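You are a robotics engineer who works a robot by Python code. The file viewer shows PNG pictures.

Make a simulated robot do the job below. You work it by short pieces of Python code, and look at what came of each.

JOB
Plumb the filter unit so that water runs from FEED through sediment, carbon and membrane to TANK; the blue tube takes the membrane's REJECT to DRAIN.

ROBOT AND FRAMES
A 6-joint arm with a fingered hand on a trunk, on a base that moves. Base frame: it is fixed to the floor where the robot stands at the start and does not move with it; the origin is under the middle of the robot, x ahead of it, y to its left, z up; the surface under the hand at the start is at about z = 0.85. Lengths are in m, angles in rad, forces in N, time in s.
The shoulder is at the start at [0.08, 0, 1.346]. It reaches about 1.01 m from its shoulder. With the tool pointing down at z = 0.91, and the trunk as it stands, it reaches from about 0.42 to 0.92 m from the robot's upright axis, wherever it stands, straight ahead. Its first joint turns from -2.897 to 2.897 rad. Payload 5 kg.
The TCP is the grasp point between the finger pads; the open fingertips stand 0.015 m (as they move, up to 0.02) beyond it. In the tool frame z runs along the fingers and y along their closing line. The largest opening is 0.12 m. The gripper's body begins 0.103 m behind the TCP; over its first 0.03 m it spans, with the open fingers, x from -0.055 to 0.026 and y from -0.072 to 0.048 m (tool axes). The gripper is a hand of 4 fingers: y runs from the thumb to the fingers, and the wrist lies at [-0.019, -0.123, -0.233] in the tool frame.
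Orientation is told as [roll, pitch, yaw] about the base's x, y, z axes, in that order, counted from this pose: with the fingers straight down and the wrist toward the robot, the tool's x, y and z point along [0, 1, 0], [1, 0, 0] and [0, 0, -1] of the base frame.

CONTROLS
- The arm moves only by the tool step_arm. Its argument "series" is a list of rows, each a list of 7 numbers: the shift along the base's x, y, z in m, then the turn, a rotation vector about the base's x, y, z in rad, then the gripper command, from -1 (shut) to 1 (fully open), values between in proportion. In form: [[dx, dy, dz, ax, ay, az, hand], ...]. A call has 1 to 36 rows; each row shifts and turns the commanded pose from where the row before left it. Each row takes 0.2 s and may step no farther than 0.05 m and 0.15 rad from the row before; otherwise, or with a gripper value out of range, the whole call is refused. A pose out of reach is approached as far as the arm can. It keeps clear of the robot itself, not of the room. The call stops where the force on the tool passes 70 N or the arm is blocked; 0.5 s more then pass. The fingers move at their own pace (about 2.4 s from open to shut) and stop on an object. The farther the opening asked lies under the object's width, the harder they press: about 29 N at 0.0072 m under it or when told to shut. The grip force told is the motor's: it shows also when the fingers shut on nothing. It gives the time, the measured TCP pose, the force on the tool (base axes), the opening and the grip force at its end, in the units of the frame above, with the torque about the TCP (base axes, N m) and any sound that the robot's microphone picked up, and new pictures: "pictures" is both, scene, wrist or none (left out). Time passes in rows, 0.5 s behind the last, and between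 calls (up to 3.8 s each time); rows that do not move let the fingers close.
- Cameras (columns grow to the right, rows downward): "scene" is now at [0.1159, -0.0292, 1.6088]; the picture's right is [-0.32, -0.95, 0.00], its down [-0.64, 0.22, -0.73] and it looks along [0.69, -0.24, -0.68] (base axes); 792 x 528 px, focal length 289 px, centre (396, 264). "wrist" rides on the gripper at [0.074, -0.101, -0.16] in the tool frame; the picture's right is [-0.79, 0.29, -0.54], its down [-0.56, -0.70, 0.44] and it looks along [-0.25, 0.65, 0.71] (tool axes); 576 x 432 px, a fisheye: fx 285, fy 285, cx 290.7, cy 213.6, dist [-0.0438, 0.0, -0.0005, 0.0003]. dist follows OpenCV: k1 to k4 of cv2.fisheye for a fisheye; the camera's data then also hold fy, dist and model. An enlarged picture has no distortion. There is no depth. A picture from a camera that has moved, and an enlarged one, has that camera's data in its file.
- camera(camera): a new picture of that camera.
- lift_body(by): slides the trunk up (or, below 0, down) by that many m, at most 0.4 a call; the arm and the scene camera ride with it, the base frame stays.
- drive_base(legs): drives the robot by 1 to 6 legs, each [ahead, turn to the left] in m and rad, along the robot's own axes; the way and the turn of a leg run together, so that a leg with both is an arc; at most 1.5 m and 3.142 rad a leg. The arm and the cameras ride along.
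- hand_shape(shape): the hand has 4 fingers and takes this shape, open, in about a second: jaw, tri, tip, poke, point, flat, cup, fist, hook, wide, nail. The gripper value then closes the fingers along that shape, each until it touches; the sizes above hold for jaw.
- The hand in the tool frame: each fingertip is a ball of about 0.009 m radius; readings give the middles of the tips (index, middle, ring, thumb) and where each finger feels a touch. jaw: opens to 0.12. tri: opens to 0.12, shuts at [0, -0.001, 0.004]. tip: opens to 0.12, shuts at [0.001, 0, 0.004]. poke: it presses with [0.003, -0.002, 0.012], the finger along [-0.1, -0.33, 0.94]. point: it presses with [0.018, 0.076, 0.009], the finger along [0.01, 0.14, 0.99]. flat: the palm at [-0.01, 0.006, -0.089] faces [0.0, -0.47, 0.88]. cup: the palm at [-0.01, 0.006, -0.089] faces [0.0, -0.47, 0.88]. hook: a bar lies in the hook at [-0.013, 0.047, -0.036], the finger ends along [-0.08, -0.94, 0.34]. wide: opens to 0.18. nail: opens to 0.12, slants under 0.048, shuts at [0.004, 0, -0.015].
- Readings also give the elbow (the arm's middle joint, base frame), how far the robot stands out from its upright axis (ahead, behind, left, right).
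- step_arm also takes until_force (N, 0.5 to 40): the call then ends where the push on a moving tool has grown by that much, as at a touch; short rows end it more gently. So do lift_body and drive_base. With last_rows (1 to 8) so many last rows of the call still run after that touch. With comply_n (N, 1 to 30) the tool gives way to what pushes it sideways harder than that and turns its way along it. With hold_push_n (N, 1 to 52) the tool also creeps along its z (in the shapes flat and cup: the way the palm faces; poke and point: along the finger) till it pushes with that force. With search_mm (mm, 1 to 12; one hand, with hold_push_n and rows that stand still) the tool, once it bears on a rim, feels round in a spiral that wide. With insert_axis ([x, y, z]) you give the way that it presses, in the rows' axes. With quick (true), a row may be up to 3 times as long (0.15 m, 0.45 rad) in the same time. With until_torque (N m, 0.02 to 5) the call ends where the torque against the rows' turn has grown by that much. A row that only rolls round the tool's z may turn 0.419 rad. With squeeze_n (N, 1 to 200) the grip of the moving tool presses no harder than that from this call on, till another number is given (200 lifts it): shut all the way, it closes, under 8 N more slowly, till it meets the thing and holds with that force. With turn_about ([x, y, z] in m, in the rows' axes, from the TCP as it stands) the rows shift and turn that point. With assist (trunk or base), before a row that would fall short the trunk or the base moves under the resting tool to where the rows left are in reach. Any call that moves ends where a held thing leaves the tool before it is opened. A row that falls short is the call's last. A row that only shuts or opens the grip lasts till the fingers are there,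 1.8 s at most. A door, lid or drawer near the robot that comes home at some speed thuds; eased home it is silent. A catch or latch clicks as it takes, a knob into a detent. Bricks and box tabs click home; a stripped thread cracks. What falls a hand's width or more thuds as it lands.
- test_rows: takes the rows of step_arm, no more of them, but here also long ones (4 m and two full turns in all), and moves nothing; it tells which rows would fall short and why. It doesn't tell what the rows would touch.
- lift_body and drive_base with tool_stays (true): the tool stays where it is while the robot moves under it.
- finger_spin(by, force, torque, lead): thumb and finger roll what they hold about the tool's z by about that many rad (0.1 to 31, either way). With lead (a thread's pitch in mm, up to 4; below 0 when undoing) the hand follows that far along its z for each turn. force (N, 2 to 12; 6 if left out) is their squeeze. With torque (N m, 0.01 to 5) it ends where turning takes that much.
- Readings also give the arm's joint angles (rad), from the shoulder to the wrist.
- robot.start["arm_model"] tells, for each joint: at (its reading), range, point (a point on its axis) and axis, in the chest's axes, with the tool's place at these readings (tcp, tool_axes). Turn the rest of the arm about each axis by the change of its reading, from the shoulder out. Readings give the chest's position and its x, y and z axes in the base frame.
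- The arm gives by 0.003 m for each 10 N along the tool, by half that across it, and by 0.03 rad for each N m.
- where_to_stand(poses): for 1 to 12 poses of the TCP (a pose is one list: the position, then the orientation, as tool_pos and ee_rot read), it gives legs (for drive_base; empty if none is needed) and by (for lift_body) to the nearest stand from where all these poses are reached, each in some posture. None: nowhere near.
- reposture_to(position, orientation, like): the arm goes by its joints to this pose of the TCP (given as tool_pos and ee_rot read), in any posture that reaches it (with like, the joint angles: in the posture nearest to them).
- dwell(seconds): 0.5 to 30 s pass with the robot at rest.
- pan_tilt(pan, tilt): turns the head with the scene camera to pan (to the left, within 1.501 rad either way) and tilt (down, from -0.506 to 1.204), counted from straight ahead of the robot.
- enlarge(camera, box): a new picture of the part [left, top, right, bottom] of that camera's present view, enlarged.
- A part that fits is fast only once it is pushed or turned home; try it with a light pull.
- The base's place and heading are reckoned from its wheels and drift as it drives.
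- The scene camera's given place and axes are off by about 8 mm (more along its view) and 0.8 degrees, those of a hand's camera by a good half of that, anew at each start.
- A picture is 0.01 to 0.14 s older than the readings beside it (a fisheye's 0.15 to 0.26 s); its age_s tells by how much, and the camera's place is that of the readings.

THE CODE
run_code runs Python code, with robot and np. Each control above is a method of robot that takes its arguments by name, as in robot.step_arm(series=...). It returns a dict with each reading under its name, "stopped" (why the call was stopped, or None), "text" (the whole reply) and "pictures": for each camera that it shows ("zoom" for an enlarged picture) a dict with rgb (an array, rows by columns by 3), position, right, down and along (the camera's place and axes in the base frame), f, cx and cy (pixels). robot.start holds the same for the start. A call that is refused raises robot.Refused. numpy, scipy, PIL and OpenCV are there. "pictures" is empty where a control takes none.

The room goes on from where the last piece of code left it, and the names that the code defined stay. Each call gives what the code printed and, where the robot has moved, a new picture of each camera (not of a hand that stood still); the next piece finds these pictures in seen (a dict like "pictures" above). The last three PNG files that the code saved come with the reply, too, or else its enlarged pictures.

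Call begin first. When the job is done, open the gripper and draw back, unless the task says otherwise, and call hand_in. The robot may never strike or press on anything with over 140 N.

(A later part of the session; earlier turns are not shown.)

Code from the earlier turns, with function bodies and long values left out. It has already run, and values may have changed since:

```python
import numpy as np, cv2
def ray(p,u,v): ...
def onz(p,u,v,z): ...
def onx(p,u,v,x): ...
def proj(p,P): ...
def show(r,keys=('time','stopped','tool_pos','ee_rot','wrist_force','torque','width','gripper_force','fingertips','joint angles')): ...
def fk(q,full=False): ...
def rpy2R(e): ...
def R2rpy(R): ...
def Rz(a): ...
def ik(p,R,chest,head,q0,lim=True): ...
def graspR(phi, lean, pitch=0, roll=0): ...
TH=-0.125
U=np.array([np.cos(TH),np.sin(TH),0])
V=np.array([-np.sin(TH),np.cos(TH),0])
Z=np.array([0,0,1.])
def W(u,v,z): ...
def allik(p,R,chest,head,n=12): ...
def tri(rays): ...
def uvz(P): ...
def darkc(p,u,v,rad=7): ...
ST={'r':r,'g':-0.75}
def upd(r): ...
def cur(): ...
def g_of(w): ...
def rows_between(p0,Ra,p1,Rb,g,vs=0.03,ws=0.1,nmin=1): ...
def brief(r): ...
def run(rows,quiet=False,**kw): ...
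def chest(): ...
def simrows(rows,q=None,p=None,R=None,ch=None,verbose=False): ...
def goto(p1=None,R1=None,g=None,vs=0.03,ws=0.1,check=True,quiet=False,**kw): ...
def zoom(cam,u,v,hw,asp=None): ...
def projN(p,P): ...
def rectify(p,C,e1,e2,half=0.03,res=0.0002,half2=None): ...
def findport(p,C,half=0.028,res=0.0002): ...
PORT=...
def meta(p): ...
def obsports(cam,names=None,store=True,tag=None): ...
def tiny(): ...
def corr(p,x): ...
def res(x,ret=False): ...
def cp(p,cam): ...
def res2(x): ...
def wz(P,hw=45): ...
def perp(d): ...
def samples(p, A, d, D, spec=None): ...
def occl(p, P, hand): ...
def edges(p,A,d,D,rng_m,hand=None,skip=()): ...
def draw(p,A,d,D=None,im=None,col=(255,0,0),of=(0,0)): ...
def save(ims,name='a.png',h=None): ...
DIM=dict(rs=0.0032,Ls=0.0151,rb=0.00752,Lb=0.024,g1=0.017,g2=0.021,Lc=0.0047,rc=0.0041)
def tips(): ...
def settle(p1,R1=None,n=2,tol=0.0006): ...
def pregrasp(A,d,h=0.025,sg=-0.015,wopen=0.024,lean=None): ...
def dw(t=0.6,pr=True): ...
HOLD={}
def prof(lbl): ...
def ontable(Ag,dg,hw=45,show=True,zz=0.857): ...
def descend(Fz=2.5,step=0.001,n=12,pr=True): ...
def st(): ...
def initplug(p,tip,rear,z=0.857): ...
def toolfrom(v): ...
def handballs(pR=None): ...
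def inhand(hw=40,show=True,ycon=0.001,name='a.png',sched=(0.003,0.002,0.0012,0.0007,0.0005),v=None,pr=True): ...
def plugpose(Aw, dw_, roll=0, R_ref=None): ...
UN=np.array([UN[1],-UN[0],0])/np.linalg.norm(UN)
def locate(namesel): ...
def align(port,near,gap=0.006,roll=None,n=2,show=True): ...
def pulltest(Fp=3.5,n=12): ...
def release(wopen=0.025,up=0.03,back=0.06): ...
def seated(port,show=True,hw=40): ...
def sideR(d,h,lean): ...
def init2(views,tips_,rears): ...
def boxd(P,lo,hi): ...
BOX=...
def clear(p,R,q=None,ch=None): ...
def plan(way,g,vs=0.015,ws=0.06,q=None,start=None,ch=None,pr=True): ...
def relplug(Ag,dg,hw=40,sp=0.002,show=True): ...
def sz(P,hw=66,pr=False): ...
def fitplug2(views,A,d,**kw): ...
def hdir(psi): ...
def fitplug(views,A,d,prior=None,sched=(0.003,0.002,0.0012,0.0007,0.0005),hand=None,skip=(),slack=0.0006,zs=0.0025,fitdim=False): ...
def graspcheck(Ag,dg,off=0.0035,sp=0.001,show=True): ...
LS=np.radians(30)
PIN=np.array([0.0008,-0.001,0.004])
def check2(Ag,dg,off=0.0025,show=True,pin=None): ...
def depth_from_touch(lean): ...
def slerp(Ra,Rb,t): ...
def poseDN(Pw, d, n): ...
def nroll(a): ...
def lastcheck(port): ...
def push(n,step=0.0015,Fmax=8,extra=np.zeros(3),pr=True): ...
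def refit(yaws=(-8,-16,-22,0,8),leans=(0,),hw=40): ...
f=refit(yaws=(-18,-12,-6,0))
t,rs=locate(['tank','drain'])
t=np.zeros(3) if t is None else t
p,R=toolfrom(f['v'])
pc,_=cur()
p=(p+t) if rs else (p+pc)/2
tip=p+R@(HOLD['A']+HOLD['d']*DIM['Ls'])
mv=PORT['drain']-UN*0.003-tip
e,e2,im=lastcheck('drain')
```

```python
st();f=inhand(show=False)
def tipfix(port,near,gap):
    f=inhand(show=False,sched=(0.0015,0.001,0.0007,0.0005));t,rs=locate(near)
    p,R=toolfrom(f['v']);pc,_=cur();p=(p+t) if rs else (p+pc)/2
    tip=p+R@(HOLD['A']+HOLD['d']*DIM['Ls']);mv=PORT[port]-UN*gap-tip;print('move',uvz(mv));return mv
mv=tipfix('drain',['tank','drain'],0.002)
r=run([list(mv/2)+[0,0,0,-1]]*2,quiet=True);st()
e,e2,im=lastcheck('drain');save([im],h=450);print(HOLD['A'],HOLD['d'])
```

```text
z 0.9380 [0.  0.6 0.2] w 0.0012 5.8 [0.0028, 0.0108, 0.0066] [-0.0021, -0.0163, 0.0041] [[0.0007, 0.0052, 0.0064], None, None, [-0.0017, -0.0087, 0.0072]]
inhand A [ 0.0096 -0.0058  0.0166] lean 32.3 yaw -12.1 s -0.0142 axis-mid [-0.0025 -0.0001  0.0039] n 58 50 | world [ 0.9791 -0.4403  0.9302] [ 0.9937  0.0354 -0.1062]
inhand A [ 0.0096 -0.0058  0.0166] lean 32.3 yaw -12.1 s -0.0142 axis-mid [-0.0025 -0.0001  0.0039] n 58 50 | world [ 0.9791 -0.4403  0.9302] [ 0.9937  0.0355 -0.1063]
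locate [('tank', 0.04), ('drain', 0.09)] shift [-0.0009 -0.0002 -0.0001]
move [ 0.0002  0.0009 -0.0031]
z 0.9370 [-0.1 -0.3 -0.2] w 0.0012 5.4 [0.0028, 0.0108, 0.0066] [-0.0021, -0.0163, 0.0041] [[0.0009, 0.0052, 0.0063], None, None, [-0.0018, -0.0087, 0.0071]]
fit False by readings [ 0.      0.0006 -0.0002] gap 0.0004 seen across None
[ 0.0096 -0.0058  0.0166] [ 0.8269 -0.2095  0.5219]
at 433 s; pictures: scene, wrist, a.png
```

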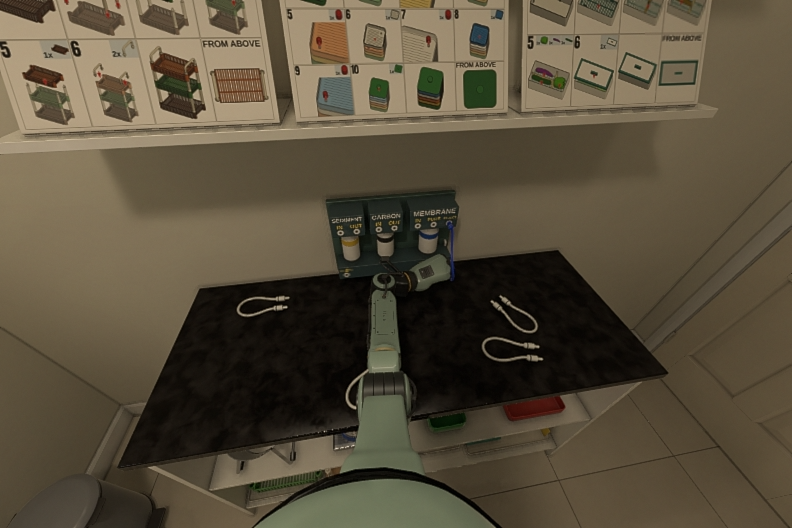

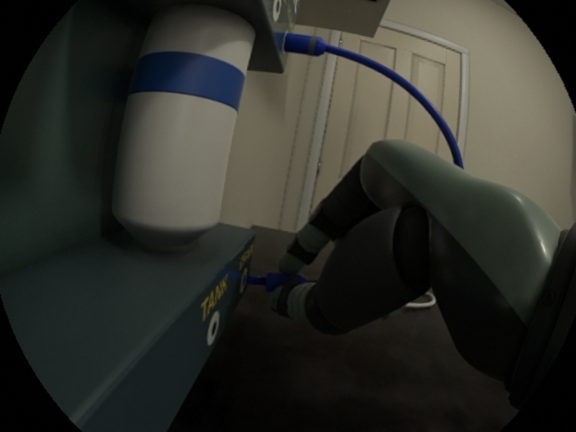

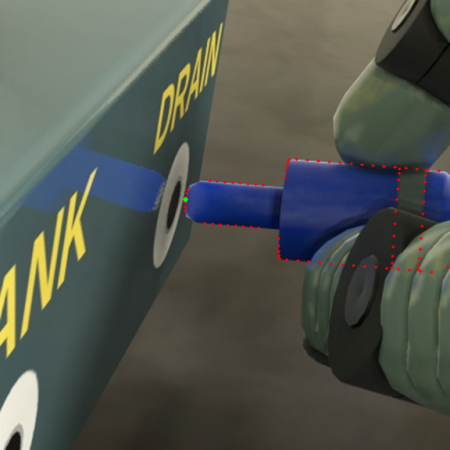

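```python
r=run([list((V*0.41-Z*0.91)*0.0008)+[0,0,0,-1]],quiet=True)
F,snd=push(4,step=0.0013,Fmax=2.5,extra=-Z*0.0001);st()
v=wz(PORT['drain']-UN*0.01,45);save([v['rgb']],h=450)
```

```text
A-u -0.0108 F [-0.6  0.4  0.9] gf 5.0 0.0012 [0.0011, 0.0051, 0.0073] [-0.0028, -0.0093, 0.0068] 
z 0.9341 [-0.5  0.2  0.4] w 0.0012 5.5 [0.0028, 0.0108, 0.0066] [-0.0021, -0.0163, 0.0041] [[0.0013, 0.0051, 0.0075], None, None, [-0.0018, -0.0086, 0.007]]
at 439 s; pictures: scene, wrist, a.png
```

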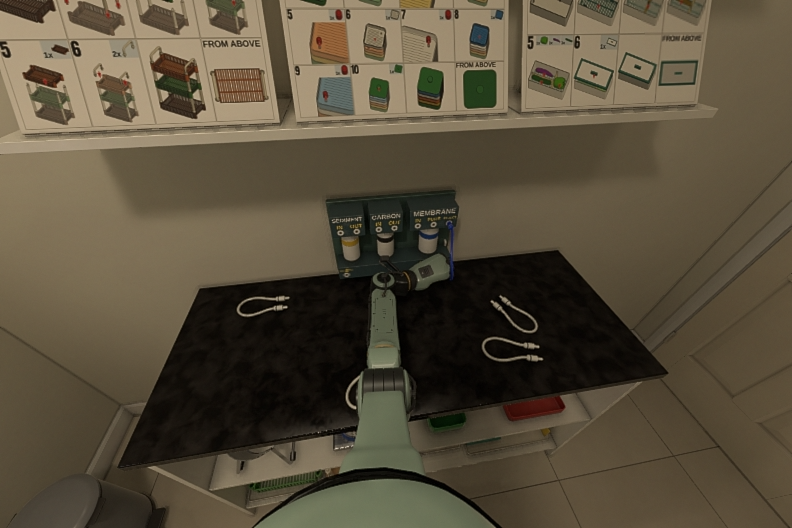

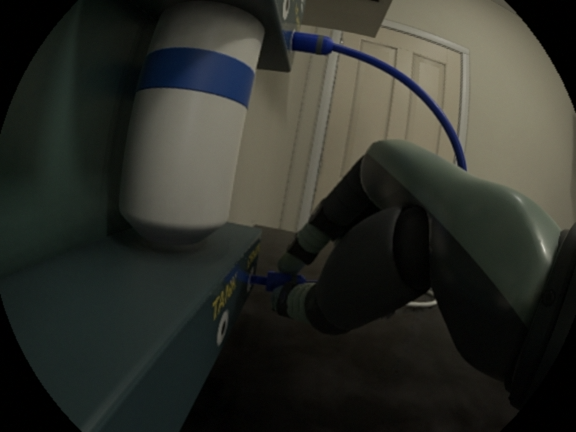

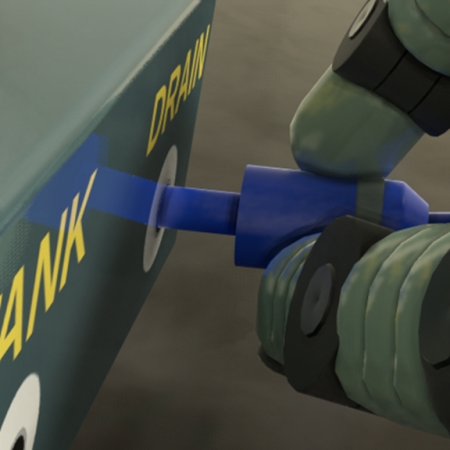

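```python
F,snd=push(2,step=0.0012,Fmax=4,extra=V*0.0004-Z*0.001);st()
run([[0,0,0,0,0,0,-1]]*2,squeeze_n=18,quiet=True);st()
F,snd=push(6,Fmax=9)
v=wz(PORT['drain']-UN*0.01,45);save([v['rgb']],h=450)
```

```text
A-u -0.0092 F [-1.8 -0.   0.8] gf 10.7 0.0012 [0.0007, 0.0053, 0.0071] [-0.0026, -0.0089, 0.0066] 
A-u -0.0086 F [-2.3 -0.6  1.8] gf 11.6 0.0 [0.0014, 0.0051, 0.0062] [-0.0025, -0.0092, 0.0067] 
z 0.9356 [-2.6 -0.3  1.9] w 0.0 11.6 [0.0028, 0.01, 0.0054] [-0.002, -0.016, 0.0045] [[0.0006, 0.0048, 0.0067], None, None, [-0.0031, -0.0098, 0.0072]]
z 0.9356 [-2.1 -0.4  2.4] w 0.0 18.2 [0.0028, 0.01, 0.0054] [-0.0022, -0.0144, 0.0047] [[0.0002, 0.0052, 0.0068], None, None, [-0.0038, -0.0088, 0.0071]]
A-u -0.0064 F [-4.5 -0.6  2.6] gf 17.9 0.0 [0.0001, 0.0058, 0.0066] [-0.0032, -0.0088, 0.0073] 
A-u -0.0065 F [-3.3 -0.6  2.8] gf 18.3 0.0 [-0.0004, 0.0046, 0.0072] [-0.0032, -0.0081, 0.0062] 
A-u -0.0044 F [-3.7 -0.4  2.6] gf 18.6 0.0 [0.0005, 0.005, 0.0068] [-0.0036, -0.0087, 0.0072] 
A-u -0.0041 F [-6.2 -0.1  2.9] gf 17.9 0.0 [0.0011, 0.0055, 0.0069] [-0.0034, -0.0084, 0.0076] 
A-u -0.0036 F [-9.2  0.4  2. ] gf 17.5 0.0 [-0.0002, 0.0059, 0.0071] [-0.0039, -0.0078, 0.0075]
at 448 s; pictures: scene, wrist, a.png
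```

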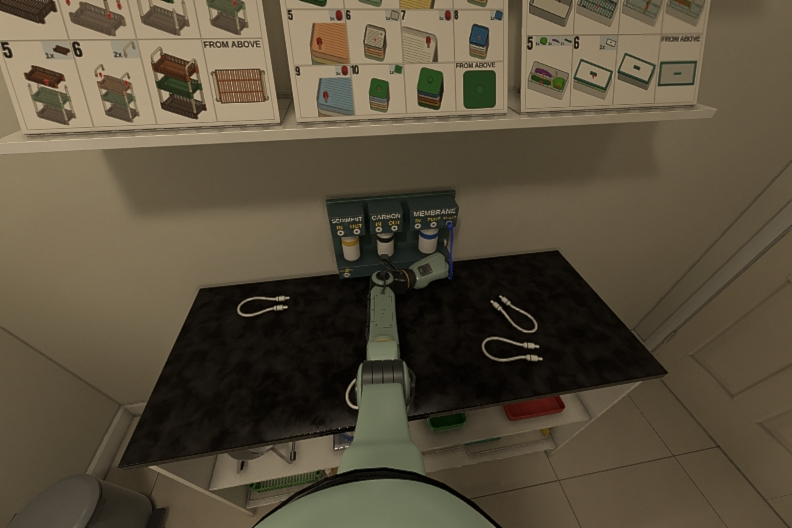

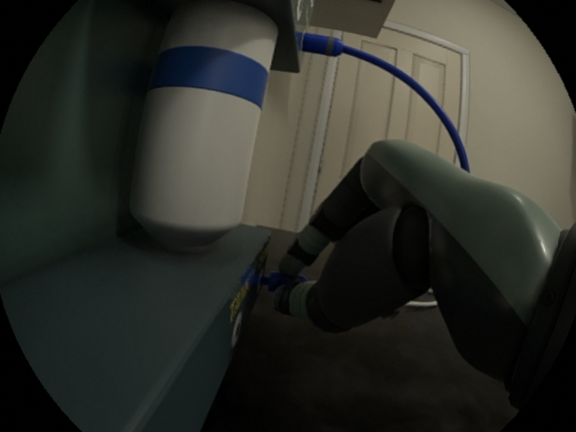

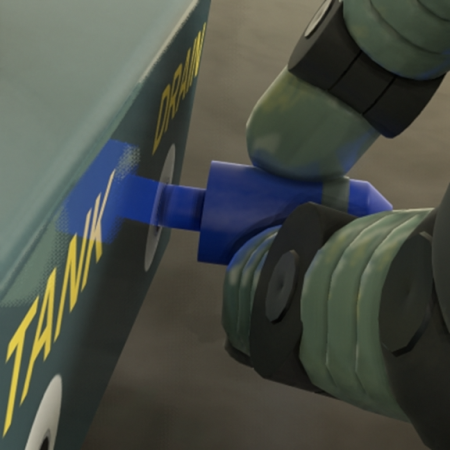

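```python
F,snd=push(7,Fmax=17,extra=Z*0.0002)
v=wz(PORT['drain']-UN*0.01,45);save([v['rgb']],h=450)
```

```text
A-u -0.0018 F [-10.6   0.4   2.4] gf 18.2 0.0 [-0.0005, 0.005, 0.0069] [-0.0038, -0.0072, 0.0065] 
A-u -0.0010 F [-12.2   0.2   2.2] gf 18.0 0.0 [0.0001, 0.0051, 0.0081] [-0.0045, -0.0081, 0.0069] 
A-u -0.0016 F [-13.3   1.8   1.8] gf 17.4 0.0 [-0.0003, 0.0054, 0.0082] [-0.0049, -0.0084, 0.006] 
A-u -0.0012 F [-16.    1.4   2.5] gf 18.0 0.0 [0.0, 0.0051, 0.0083] [-0.0048, -0.0081, 0.0061] 
A-u 0.0022 F [-14.    2.5   1.8] gf 18.0 0.0007 [-0.0002, 0.0043, 0.0082] [-0.0075, -0.0066, 0.0056] 
A-u 0.0025 F [-16.3   3.6   2.6] gf 17.7 0.0001 [0.0002, 0.005, 0.0082] [-0.0072, -0.0076, 0.006] 
A-u 0.0071 F [-10.    5.7   4.6] gf 5.5 0.0005 [0.0028, 0.0027, 0.0113] [-0.0053, -0.0067, 0.0082]
at 455 s; pictures: scene, wrist, a.png
```

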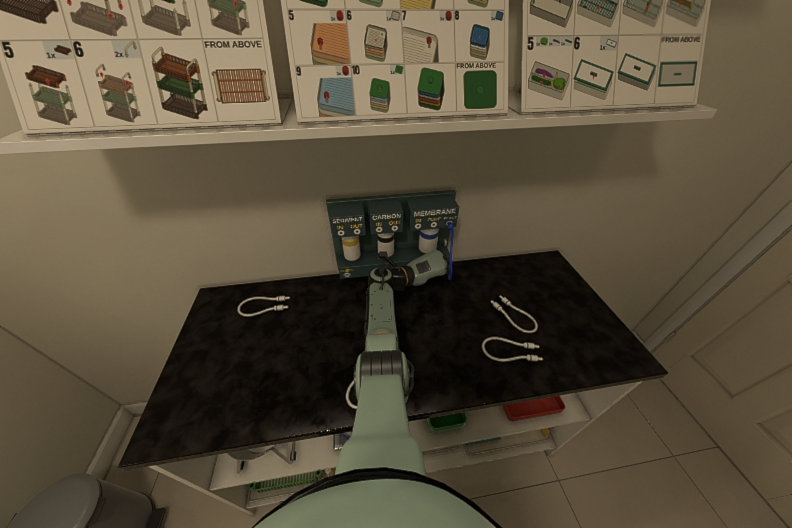

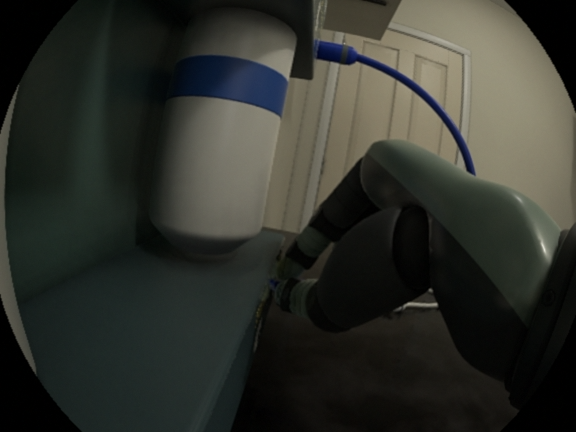

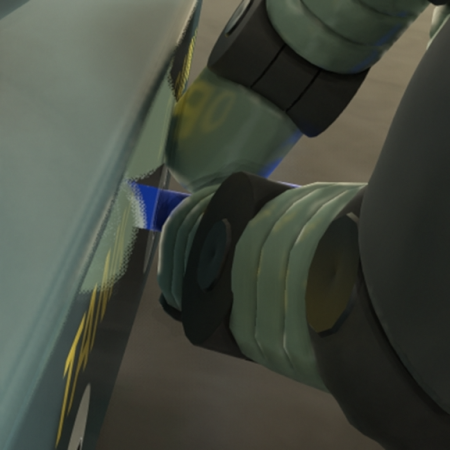

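```python
r=run([[0,0,0,0,0,0,g_of(0.024)]]*1,quiet=True,squeeze_n=200)
r=run([list(-UN*0.003)+[0,0,0,g_of(0.024)]]*5,quiet=True);st()
v=wz(PORT['drain']-UN*0.015,45)
f=fitplug([v],PORT['drain']-UN*0.005,UN,prior=lambda A,d:list(np.cross(A-PORT['drain'],UN)/0.0015)+list(np.cross(d,UN)/0.1),hand=handballs(toolfrom(v)),slack=1e-5,skip=('tip',),sched=(0.004,0.003,0.002,0.0012,0.0007,0.0005))
print(uvz(f['A']-PORT['drain']),uvz(f['d']),f['n'],f['inl'])
save([draw(v,f['A'],f['d'])])
```

```text
z 0.9345 [-0.  -0.1 -0. ] w 0.0248 0.0 [0.0011, 0.0205, 0.0051] [-0.0006, -0.0219, 0.0025] None
[-0.005   0.0004 -0.0017] [0.9997 0.0232 0.004 ] 55 53
at 460 s; pictures: scene, wrist, a.png
```

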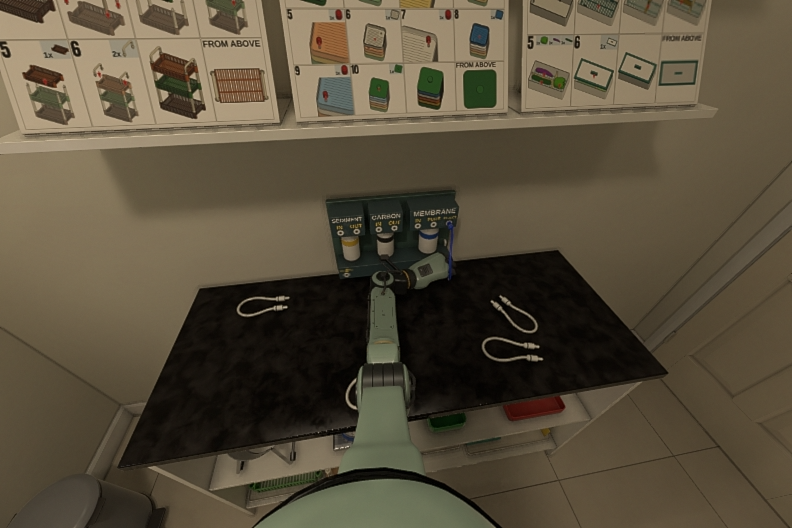

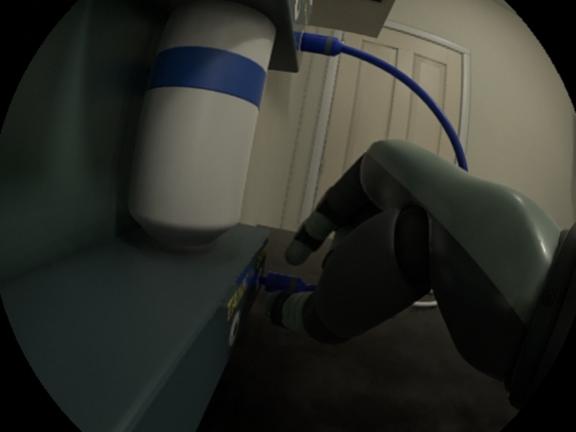

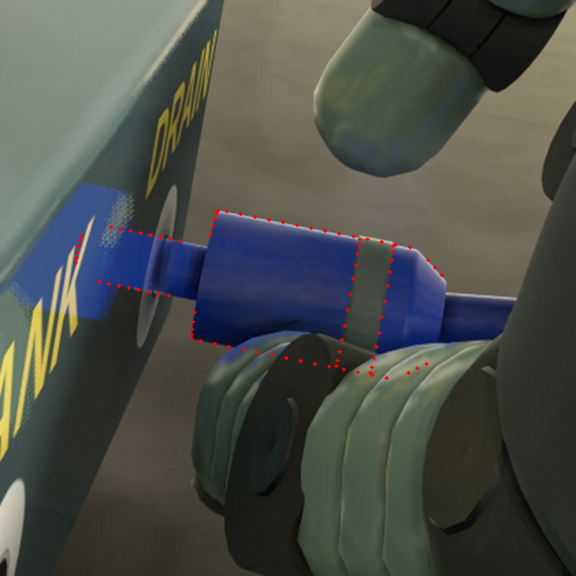

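```python
def portrel(port,out,s_=-0.017,off=0.0005,yc=-0.0012,show=False):
    v=wz(PORT[port]-UN*(0.01+out),45);p,R=toolfrom(v);pc,_=cur();sh=(pc-p)/2;v['position']=v['position']+sh;p=p+sh
    f=fitplug([v],PORT[port]-UN*out,UN,prior=lambda A,d:list(np.cross(A-PORT[port],UN)/0.0007)+list(np.cross(d,UN)/0.03),hand=handballs((p,R)),slack=1e-5,skip=('tip',))
    a=R.T@(f['A']-p);dd=R.T@f['d'];ft=np.array(ST['r']['fingertips']);mid=(ft[0]+ft[3])/2;t=(mid-a)@dd;n=np.array([-dd[2],0,dd[0]]);c=a+dd*t-mid
    print('out',uvz(f['A']-PORT[port]),'lean %.1f yaw %.1f'%(np.degrees(np.arctan2(dd[2],dd[0])),np.degrees(np.arcsin(dd[1]))),'s %.4f depth %.4f y %.4f'%(t,c@n,c[1]),f['n'],f['inl'])
    f['a']=a;f['dd']=dd;f['v']=v;f['err']=R@(a+dd*s_-mid-n*off-np.array([0,yc,0]))
    if show: save([draw(v,f['A'],f['d'])],h=420)
    return f
f=portrel('drain',0.005)
# take out the hand's skew as well, about the pinch
p,R=cur();Rn=graspR(TH-0.0017,np.radians(30),0,np.radians(-40));pin=p+R@PIN+f['err']
r=goto(pin-Rn@PIN,Rn,vs=0.003,ws=0.02,until_force=4);st()
f=portrel('drain',0.005,show=True)
```

```text
out [-0.0043  0.0003 -0.0011] lean 27.8 yaw -7.5 s -0.0153 depth 0.0062 y -0.0034 55 53
t 461.9 stop None uvz [ 0.9709 -0.4372  0.9286] rot [0.521, -0.696, -1.697] F [ 1.4 -0.   0.5] T [-0.04, 0.02, 0.01] w 0.0248 gf 0.0 q [ 0.124  0.604  0.953 -1.412 -1.025  1.897] {}
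z 0.9289 [ 0.1 -0.3 -0.1] w 0.0248 0.1 [0.0011, 0.0205, 0.0051] [-0.0006, -0.0219, 0.0025] None
out [-0.0056  0.0003 -0.001 ] lean 29.3 yaw -0.6 s -0.0166 depth 0.0016 y -0.0015 66 61
at 462 s; pictures: scene, wrist, a.png
```

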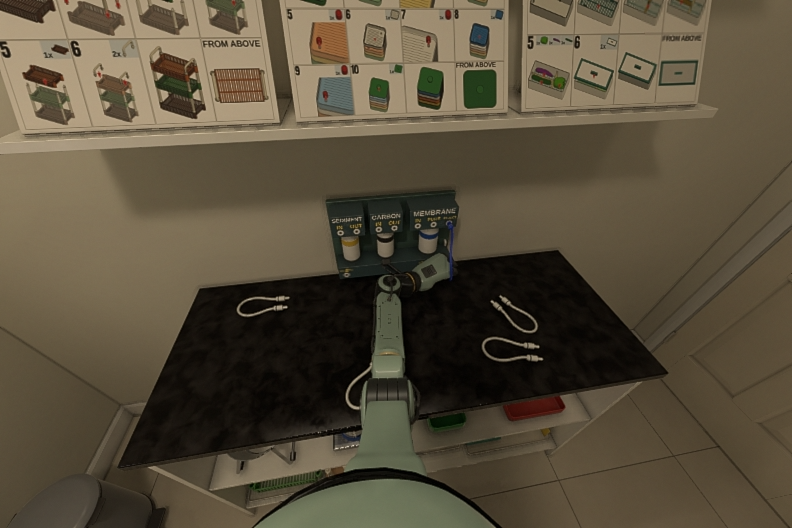

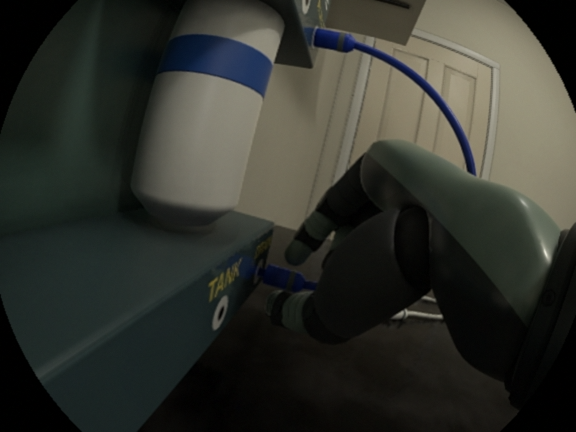

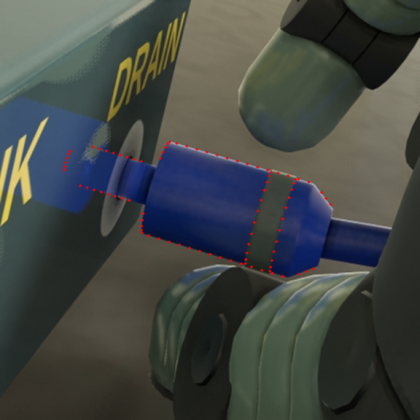

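```python
def push(n,step=0.0015,Fmax=8,extra=np.zeros(3),pr=True,k=0.00025):
    F=np.zeros(3)
    for i in range(n):
        lat=(V*F[1]+Z*F[2]);lat=lat*k if np.linalg.norm(lat)>0.8 else 0*lat
        r=run([list(UN*step+extra+lat)+[0,0,0,-1]],quiet=True);snd=r.get('heard')
        F=uvz(dw(0.5,False));r2=ST['r'];snd=snd or r2.get('heard')
        p,R=cur();t=r2.get('touch') or [None]*4
        if pr and (np.linalg.norm(F)>1 or snd): print('A-u %.4f'%((p+R@HOLD['A'])@UN-PORT['rej']@UN),'F',np.round(F,1),'gf',r2['gripper_force'],r2['width'],t[0],t[3],snd or '')
        if r['stopped'] or np.linalg.norm(F)>Fmax or snd: break
    return F,snd
r=run([list(f['err'])+[0,0,0,ST['g']]],quiet=True)
HOLD.update(A=f['a']-cur()[1].T@f['err'],d=f['dd'])
r=run([[0,0,0,0,0,0,-1]]*4,squeeze_n=200,quiet=True);st();print(depth_from_touch(LS))
F,snd=push(11,Fmax=20)
v=wz(PORT['drain']-UN*0.01,45);save([v['rgb']],h=450)
```

```text
z 0.9278 [-0.6 -0.6  0.3] w 0.0073 28.7 [0.0021, 0.0127, 0.0049] [-0.0002, -0.0136, 0.0034] [[0.0026, 0.0075, 0.005], None, None, [-0.0004, -0.0082, 0.0032]]
[-0.4, -0.2]
A-u -0.0035 F [-2.1 -0.9  0.7] gf 29.0 0.0076 [0.0013, 0.007, 0.0048] [-0.0001, -0.0068, 0.0026] 
A-u -0.0033 F [-4.6 -0.8  0.3] gf 28.7 0.0076 [0.0018, 0.0068, 0.0044] [0.0003, -0.0068, 0.0026] 
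A-u -0.0038 F [-7.7 -0.7  0.6] gf 29.2 0.0072 [0.0019, 0.0066, 0.0055] [0.0005, -0.0076, 0.003] 
A-u -0.0033 F [-11.    0.    0.4] gf 29.1 0.0072 [0.0025, 0.0066, 0.0051] [-0.0008, -0.0072, 0.0034] 
A-u -0.0021 F [-12.    0.5  -0.1] gf 28.8 0.0072 [0.0016, 0.0067, 0.0047] [-0.001, -0.0066, 0.0034] 
A-u -0.0015 F [-14.5  -0.1   0.6] gf 28.9 0.0072 [0.0017, 0.0074, 0.0051] [-0.0007, -0.0072, 0.003] 
A-u -0.0020 F [-17.4   0.3   0.3] gf 28.6 0.0072 [0.0024, 0.0064, 0.0056] [-0.0015, -0.0068, 0.0037] 
A-u -0.0017 F [-19.6   0.4   0.3] gf 29.4 0.0071 [0.0004, 0.0078, 0.0051] [-0.0023, -0.0066, 0.0029] 
A-u -0.0005 F [-21.5   1.6   0.6] gf 29.1 0.0071 [0.0013, 0.0073, 0.0045] [-0.0025, -0.0074, 0.0028]
at 474 s; pictures: scene, wrist, a.png
```

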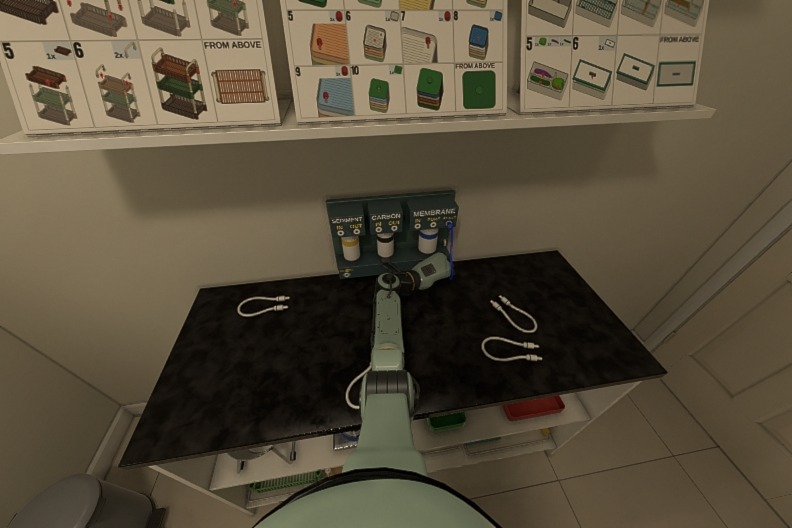

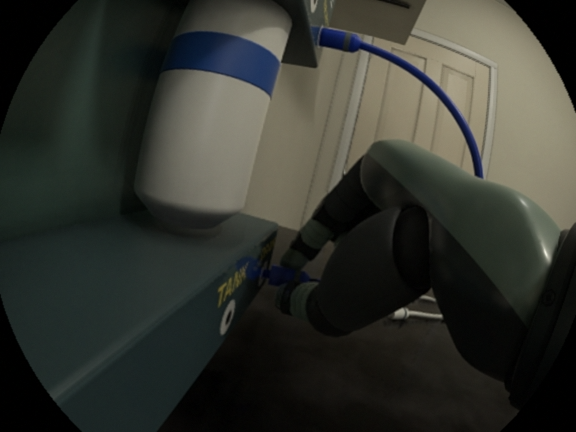

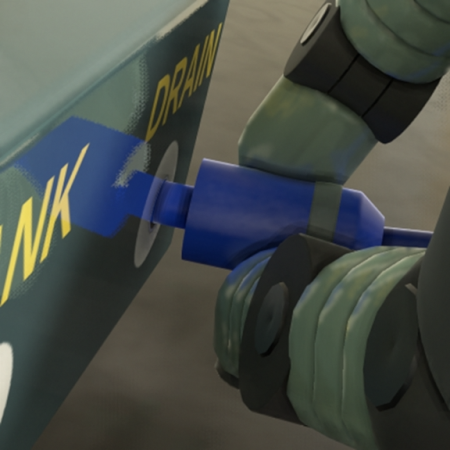

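```python
def wrench(port,n=6):
    Fs=[];Ts=[]
    for i in range(n):
        r=upd(robot.dwell(seconds=0.5));Fs.append(r['mean force']);Ts.append(r['torque'])
    F=np.mean(Fs,0);T=np.mean(Ts,0);p,R=cur();C=PORT[port]+UN*0.005
    M=T+np.cross(p-C,F);print('F',np.round(uvz(F),1),'T',uvz(T),'moment at the bore',uvz(M),r.get('heard'));return F,M
F,M=wrench('drain')
f=portrel('drain',0.005);print(uvz(f['d']));print(ST['r']['fingertips'])
tiny()
```

```text
F [-21.5   1.4   1. ] T [ 0.0127 -0.0874 -0.1483] moment at the bore [ 0.0085 -0.1172 -0.1983] None
out [-0.0045  0.0002 -0.0008] lean 28.7 yaw -5.7 s -0.0140 depth -0.0014 y -0.0010 56 43
[ 0.996   0.074  -0.0493]
[[0.0024, 0.0124, 0.005], [-0.0116, -0.0038, -0.0691], [-0.0334, -0.0056, -0.0764], [-0.004, -0.014, 0.0034]]
at 477 s; pictures: scene, wrist, t.png
```

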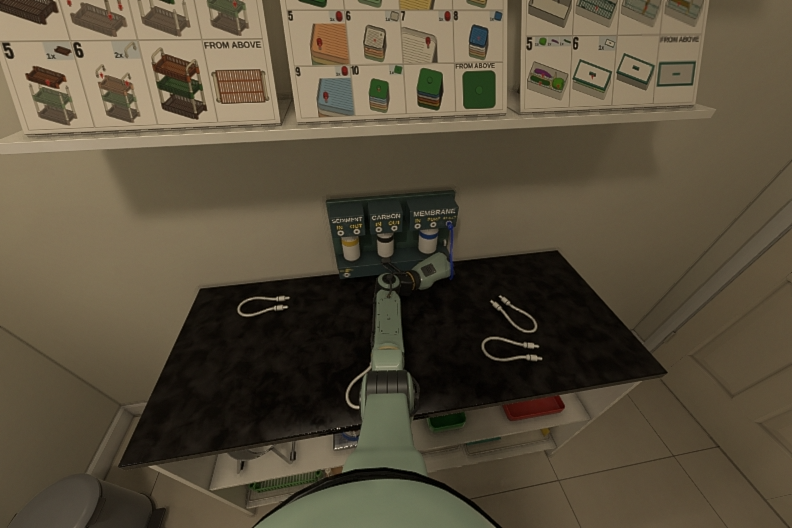

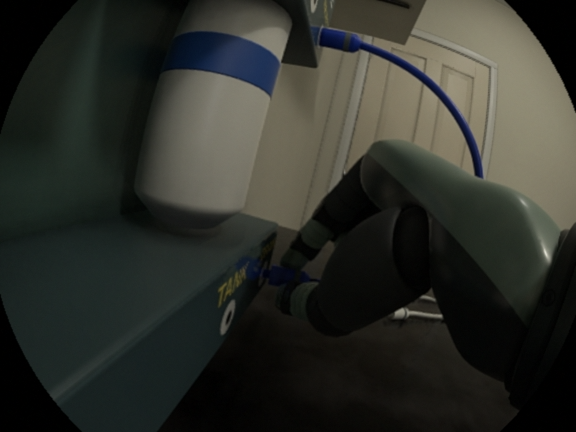

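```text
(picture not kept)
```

```python
def wr2(port,n=2):
    Fs=[];Ts=[];snd=None
    for i in range(n):
        r=upd(robot.dwell(seconds=0.5));Fs.append(r['mean force']);Ts.append(r['torque']);snd=snd or r.get('heard')
    F=np.mean(Fs,0);T=np.mean(Ts,0);p,R=cur();M=T+np.cross(p-PORT[port]-UN*0.005,F)
    return uvz(F),uvz(M),snd
def push2(port,n,step=0.0015,Fmax=20,k=0.008,pr=True):
    F,M,snd=wr2(port,1)
    for i in range(n):
        lat=(-M[2]*V+M[1]*Z);m=np.linalg.norm(lat);lat=lat*min(k,0.0012/m) if m>0.035 else 0*lat
        ax=step if (-F[0]<Fmax and m<0.12) else 0
        r=run([list(UN*ax+lat)+[0,0,0,-1]],quiet=True);F,M,snd=wr2(port);snd=snd or r.get('heard')
        r2=ST['r'];p,R=cur();t=r2.get('touch') or [None]*4
        if pr and (np.linalg.norm(F)>1 or snd): print('A-u %.4f'%((p+R@HOLD['A'])@UN-PORT[port]@UN),'F',np.round(F,1),'M',np.round(M[1:],2),'gf',r2['gripper_force'],t[0],t[3],snd or '')
        if r['stopped'] or snd or (-F[0]>=Fmax and np.linalg.norm(M[1:])<0.05): break
    return F,snd
F,snd=push2('drain',7,Fmax=22)
v=wz(PORT['drain']-UN*0.01,45);save([v['rgb']],h=450)
```

```text
A-u -0.0003 F [-21.8  -0.4   1.9] M [-0.08 -0.16] gf 29.3 [0.0013, 0.0072, 0.0051] [-0.0035, -0.0067, 0.0031] 
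A-u 0.0009 F [-19.7  -2.1   2.1] M [-0.1  -0.13] gf 29.7 [0.0005, 0.008, 0.005] [-0.0035, -0.0071, 0.0032] 
A-u 0.0010 F [-19.4  -3.2   3.4] M [-0.07 -0.12] gf 29.0 [0.0012, 0.0089, 0.0048] [-0.0029, -0.0066, 0.0027] 
A-u -0.0001 F [-19.3  -4.    3.3] M [-0.09 -0.1 ] gf 28.7 [0.0015, 0.0084, 0.0049] [-0.0027, -0.0063, 0.0028] 
A-u 0.0055 F [-12.8  -5.8   4.1] M [-0.05 -0.03] gf 29.6 [0.0031, 0.0084, 0.005] [-0.0018, -0.0063, 0.0029] snap
at 484 s; pictures: scene, wrist, a.png
```

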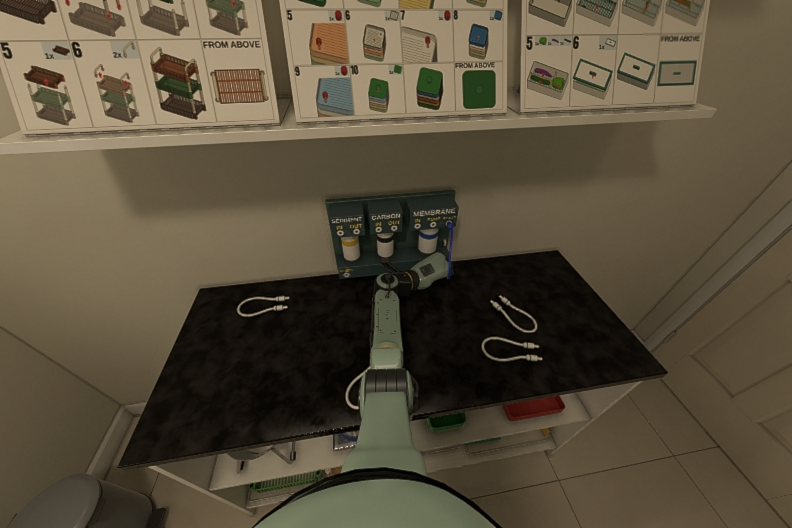

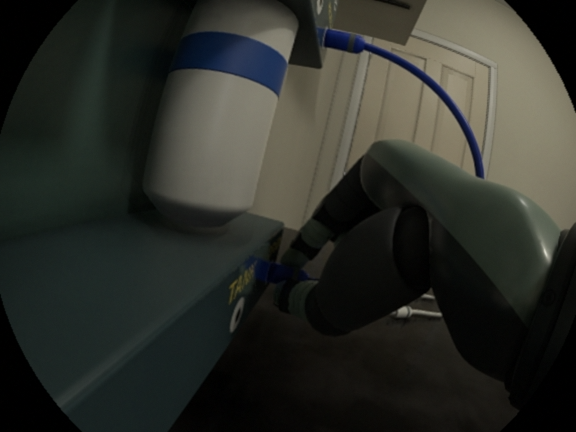

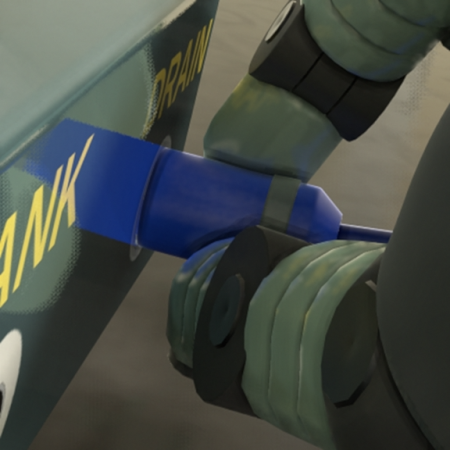

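```python
def pulltest(Fp=4,n=14):
    F=uvz(dw(0.5,False))
    for i in range(n):
        lat=(V*F[1]+Z*F[2])*0.00015
        r=run([list(-UN*(0.002 if F[0]<-3 else 0.001)+lat)+[0,0,0,-1]],quiet=True);F=uvz(dw(0.5,False))
        if F[0]>Fp or r['stopped']: break
    p,R=cur();print('pull: steps',i+1,'A-u %.4f'%((p+R@HOLD['A'])@UN-PORT['rej']@UN),'F',np.round(F,1),r.get('heard'))
    return F
def release(wopen=0.025,up=0.045,back=0.02):
    run([list(UN*0.002)+[0,0,0,-1]],quiet=True)
    r=run([[0,0,0,0,0,0,g_of(wopen)]]*2,quiet=True);st()
    p,R=cur();d=R@HOLD['d'];n=-R[:,2]+(R[:,2]@d)*d;n/=np.linalg.norm(n)
    r=goto(p+n*0.02-UN*0.004,vs=0.005,until_force=5,quiet=True)
    if not r['stopped']: r=goto(cur()[0]-UN*back+n*(up-0.02)+V*0.01,vs=0.008,until_force=5)
    return r
pulltest();r=release()
r=goto(cur()[0]+V*0.06-U*0.03,vs=0.01,until_force=4);dw()
f=seated('drain',show=False);z=sz(PORT['drain']+Z*0.06-UN*0.03,66);save([f['v']['rgb'],z['rgb']],h=450)
```

```text
pull: steps 7 A-u 0.0017 F [ 6.6 -2.2  0.8] None
z 0.9278 [-0.  -0.1  0.6] w 0.0252 0.0 [0.0015, 0.0222, 0.0043] [0.0003, -0.0232, 0.0042] None
t 496.5 stop None uvz [ 0.9534 -0.3977  0.9617] rot [0.524, -0.698, -1.699] F [0.5 0.1 0. ] T [0.0, -0.05, -0.01] w 0.0252 gf 0.0 q [ 0.059  0.522  1.189 -1.34  -1.117  1.74 ] {}
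t 499.7 stop None uvz [ 0.9222 -0.3389  0.9616] rot [0.524, -0.698, -1.699] F [-0.6  0.1 -0.1] T [-0.01, 0.04, 0.0] w 0.0252 gf 0.1 q [-0.045  0.433  1.337 -1.344 -1.232  1.703] {}
uvz [ 0.9224 -0.339   0.9614] F [-0.03  0.21  0.07] T [0.02, 0.02, -0.01] w 0.0252 0.1 []
seated drain [-0.0003  0.0002 -0.0008] [ 0.9999  0.0128 -0.0082] 68 56
at 500 s; pictures: scene, wrist, a.png
```

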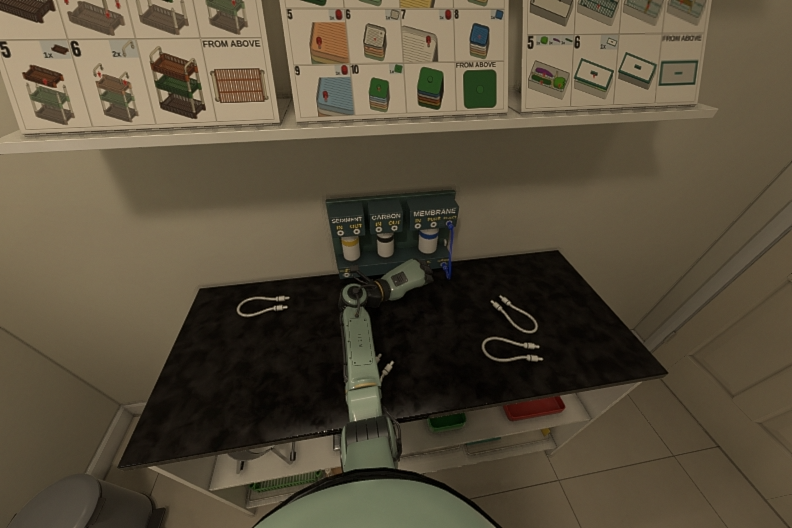

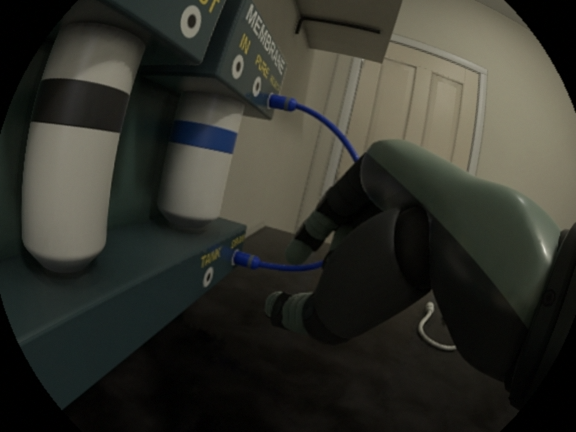

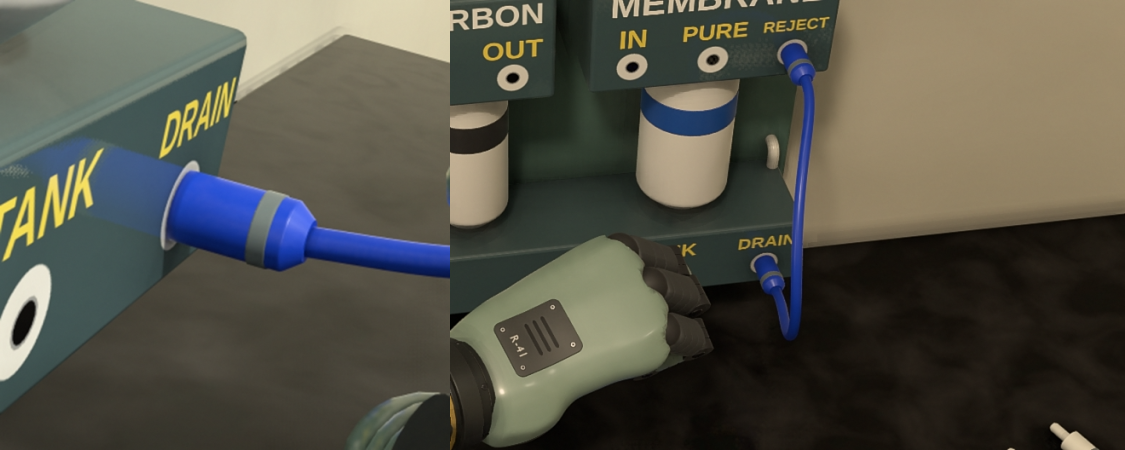

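```python
BOX['blue']=((0.865,-0.455,0.9),(1.0,-0.43,1.11))
sc=cp(robot.camera(camera='scene')['pictures']['scene'],'scene')
zA=sz(W(0.76,-0.62,0.857),80)
R1=graspR(TH+np.radians(25),np.radians(10))
rr,q=plan([(W(0.76,-0.36,1.0),slerp(cur()[1],R1,0.6)),(W(0.75,-0.55,0.96),R1),(W(0.80,-0.61,0.91),R1)],g_of(0.0),vs=0.02,ws=0.08)
save([zA['rgb']])
```

```text
9 rows err 0.0000 jump 0.12 (np.float64(0.0487), 'it', 'blue') [ 0.17  0.21  2.13 -0.65 -1.56  0.86]
10 rows err 0.0000 jump 0.07 (np.float64(0.0861), 'it', 'blue') [ 0.67  0.48  1.74 -0.14 -1.56  0.46]
5 rows err 0.0000 jump 0.09 (np.float64(0.0433), 'it', 'table') [ 0.69  0.61  1.35 -0.13 -1.31  0.48]
at 500 s; pictures: a.png
```

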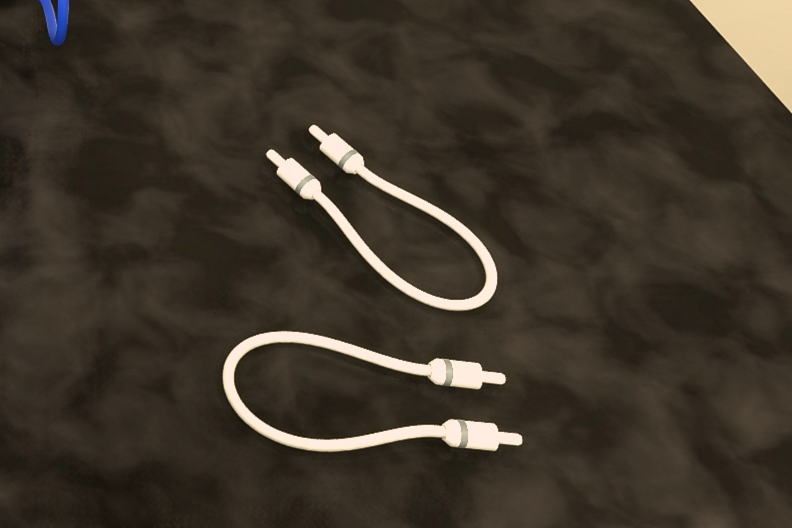

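```python
def scenefit(z,tip,rear):
    A,d=initplug(z,tip,rear);f=fitplug([z],A,d,prior=lambda A,d:[(A[2]-0.857)/0.0003,d[2]/0.01],slack=1e-5,sched=(0.003,0.002,0.0012))
    print('scene',uvz(f['A']),'phi %.1f'%np.degrees(np.arctan2(f['d']@V,f['d']@U)),f['n'],f['inl']);return f['A'],f['d']
wAl=scenefit(zA,(268,152),(317,195));wAr=scenefit(zA,(311,127),(360,171))
wBa=scenefit(zA,(506,379),(429,370));wBb=scenefit(zA,(523,440),(444,431))
for x in rr:
    r=run([row[:6]+[-0.9] for row in x],quiet=True)
dw()
fl=ontable(*wAl,show=False);fr=ontable(*wAr,show=False)
save([draw(f['v'],f['A'],f['d']) for f in (fl,fr)],h=350)
```

```text
scene [ 0.8477 -0.5826  0.857 ] phi 22.6 90 88
scene [ 0.8641 -0.621   0.857 ] phi 22.7 90 88
scene [ 0.6762 -0.6305  0.857 ] phi -106.9 89 88
scene [ 0.6376 -0.6192  0.857 ] phi -105.7 90 88
uvz [ 0.801  -0.6089  0.9105] F [ 0.17  0.14 -0.22] T [-0.02, 0.0, -0.01] w 0.0073 0.0 []
table fit [ 0.8478 -0.5814  0.857 ] phi 22.6 90 86
table fit [ 0.8643 -0.62    0.857 ] phi 22.5 90 86
at 507 s; pictures: scene, wrist, a.png
```

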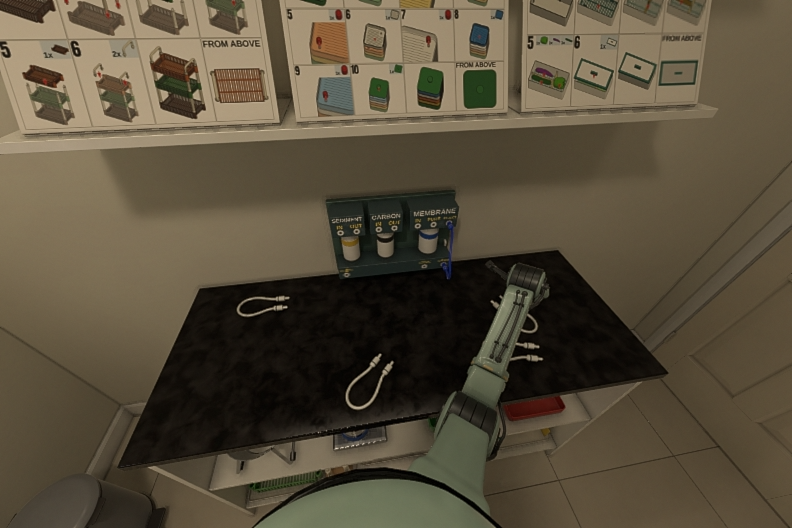

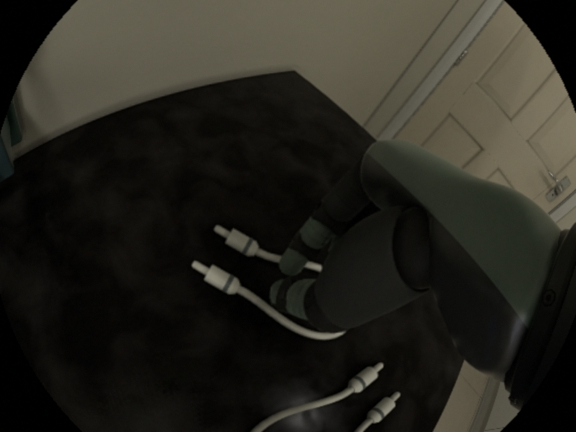

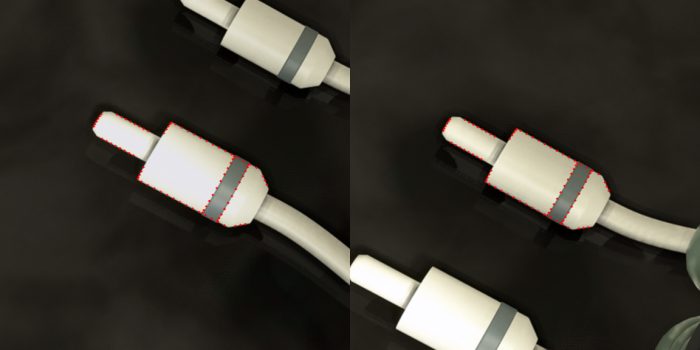

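```python
def spread(Al,Ar,d,wopen=0.046,lean=8,flip=False):
    d=np.array([d[0],d[1],0]);d/=np.linalg.norm(d);M=(Al+Ar)/2-d*0.013;M[2]=0
    R=graspR(np.arctan2(d[1],d[0])+(np.pi if flip else 0),np.radians(lean));off=R@np.array([0.0005,-0.0015,0.004]);off[2]=0
    run([[0,0,0,0,0,0,-1]]*2,squeeze_n=8,quiet=True)
    goto(M-off+Z*0.895,R,vs=0.012,quiet=True)
    r=goto(M-off+Z*0.8695,R,vs=0.003,until_force=4)
    if r['stopped']: return r
    for w_ in np.arange(0.008,wopen+1e-4,0.0045): r=run([[0,0,0,0,0,0,g_of(w_)]],quiet=True,squeeze_n=200)
    st();run([[0,0,0,0,0,0,g_of(0.015)]]*2,quiet=True)
    r=goto(cur()[0]+Z*0.05-d*0.02,vs=0.012,quiet=True);dw();return r
r=spread(fl['A'],fr['A'],fl['d'])
```

```text
t 511.7 stop None uvz [ 0.8434 -0.6089  0.871 ] rot [0.135, -0.006, -1.301] F [ 0.3  0.3 -0.5] T [0.0, 0.01, -0.02] w 0.0003 gf 8.3 q [ 0.627  0.695  1.079 -0.239 -1.154  0.609] {}
z 0.8714 [-0.2  0.1  0.6] w 0.0433 0.1 [0.001, 0.0309, 0.0056] [0.0001, -0.0316, 0.0037] None
uvz [ 0.8262 -0.6175  0.9198] F [ 0.14 -0.04  0.28] T [0.02, -0.03, 0.01] w 0.0156 0.1 []
at 523 s; pictures: scene, wrist
```

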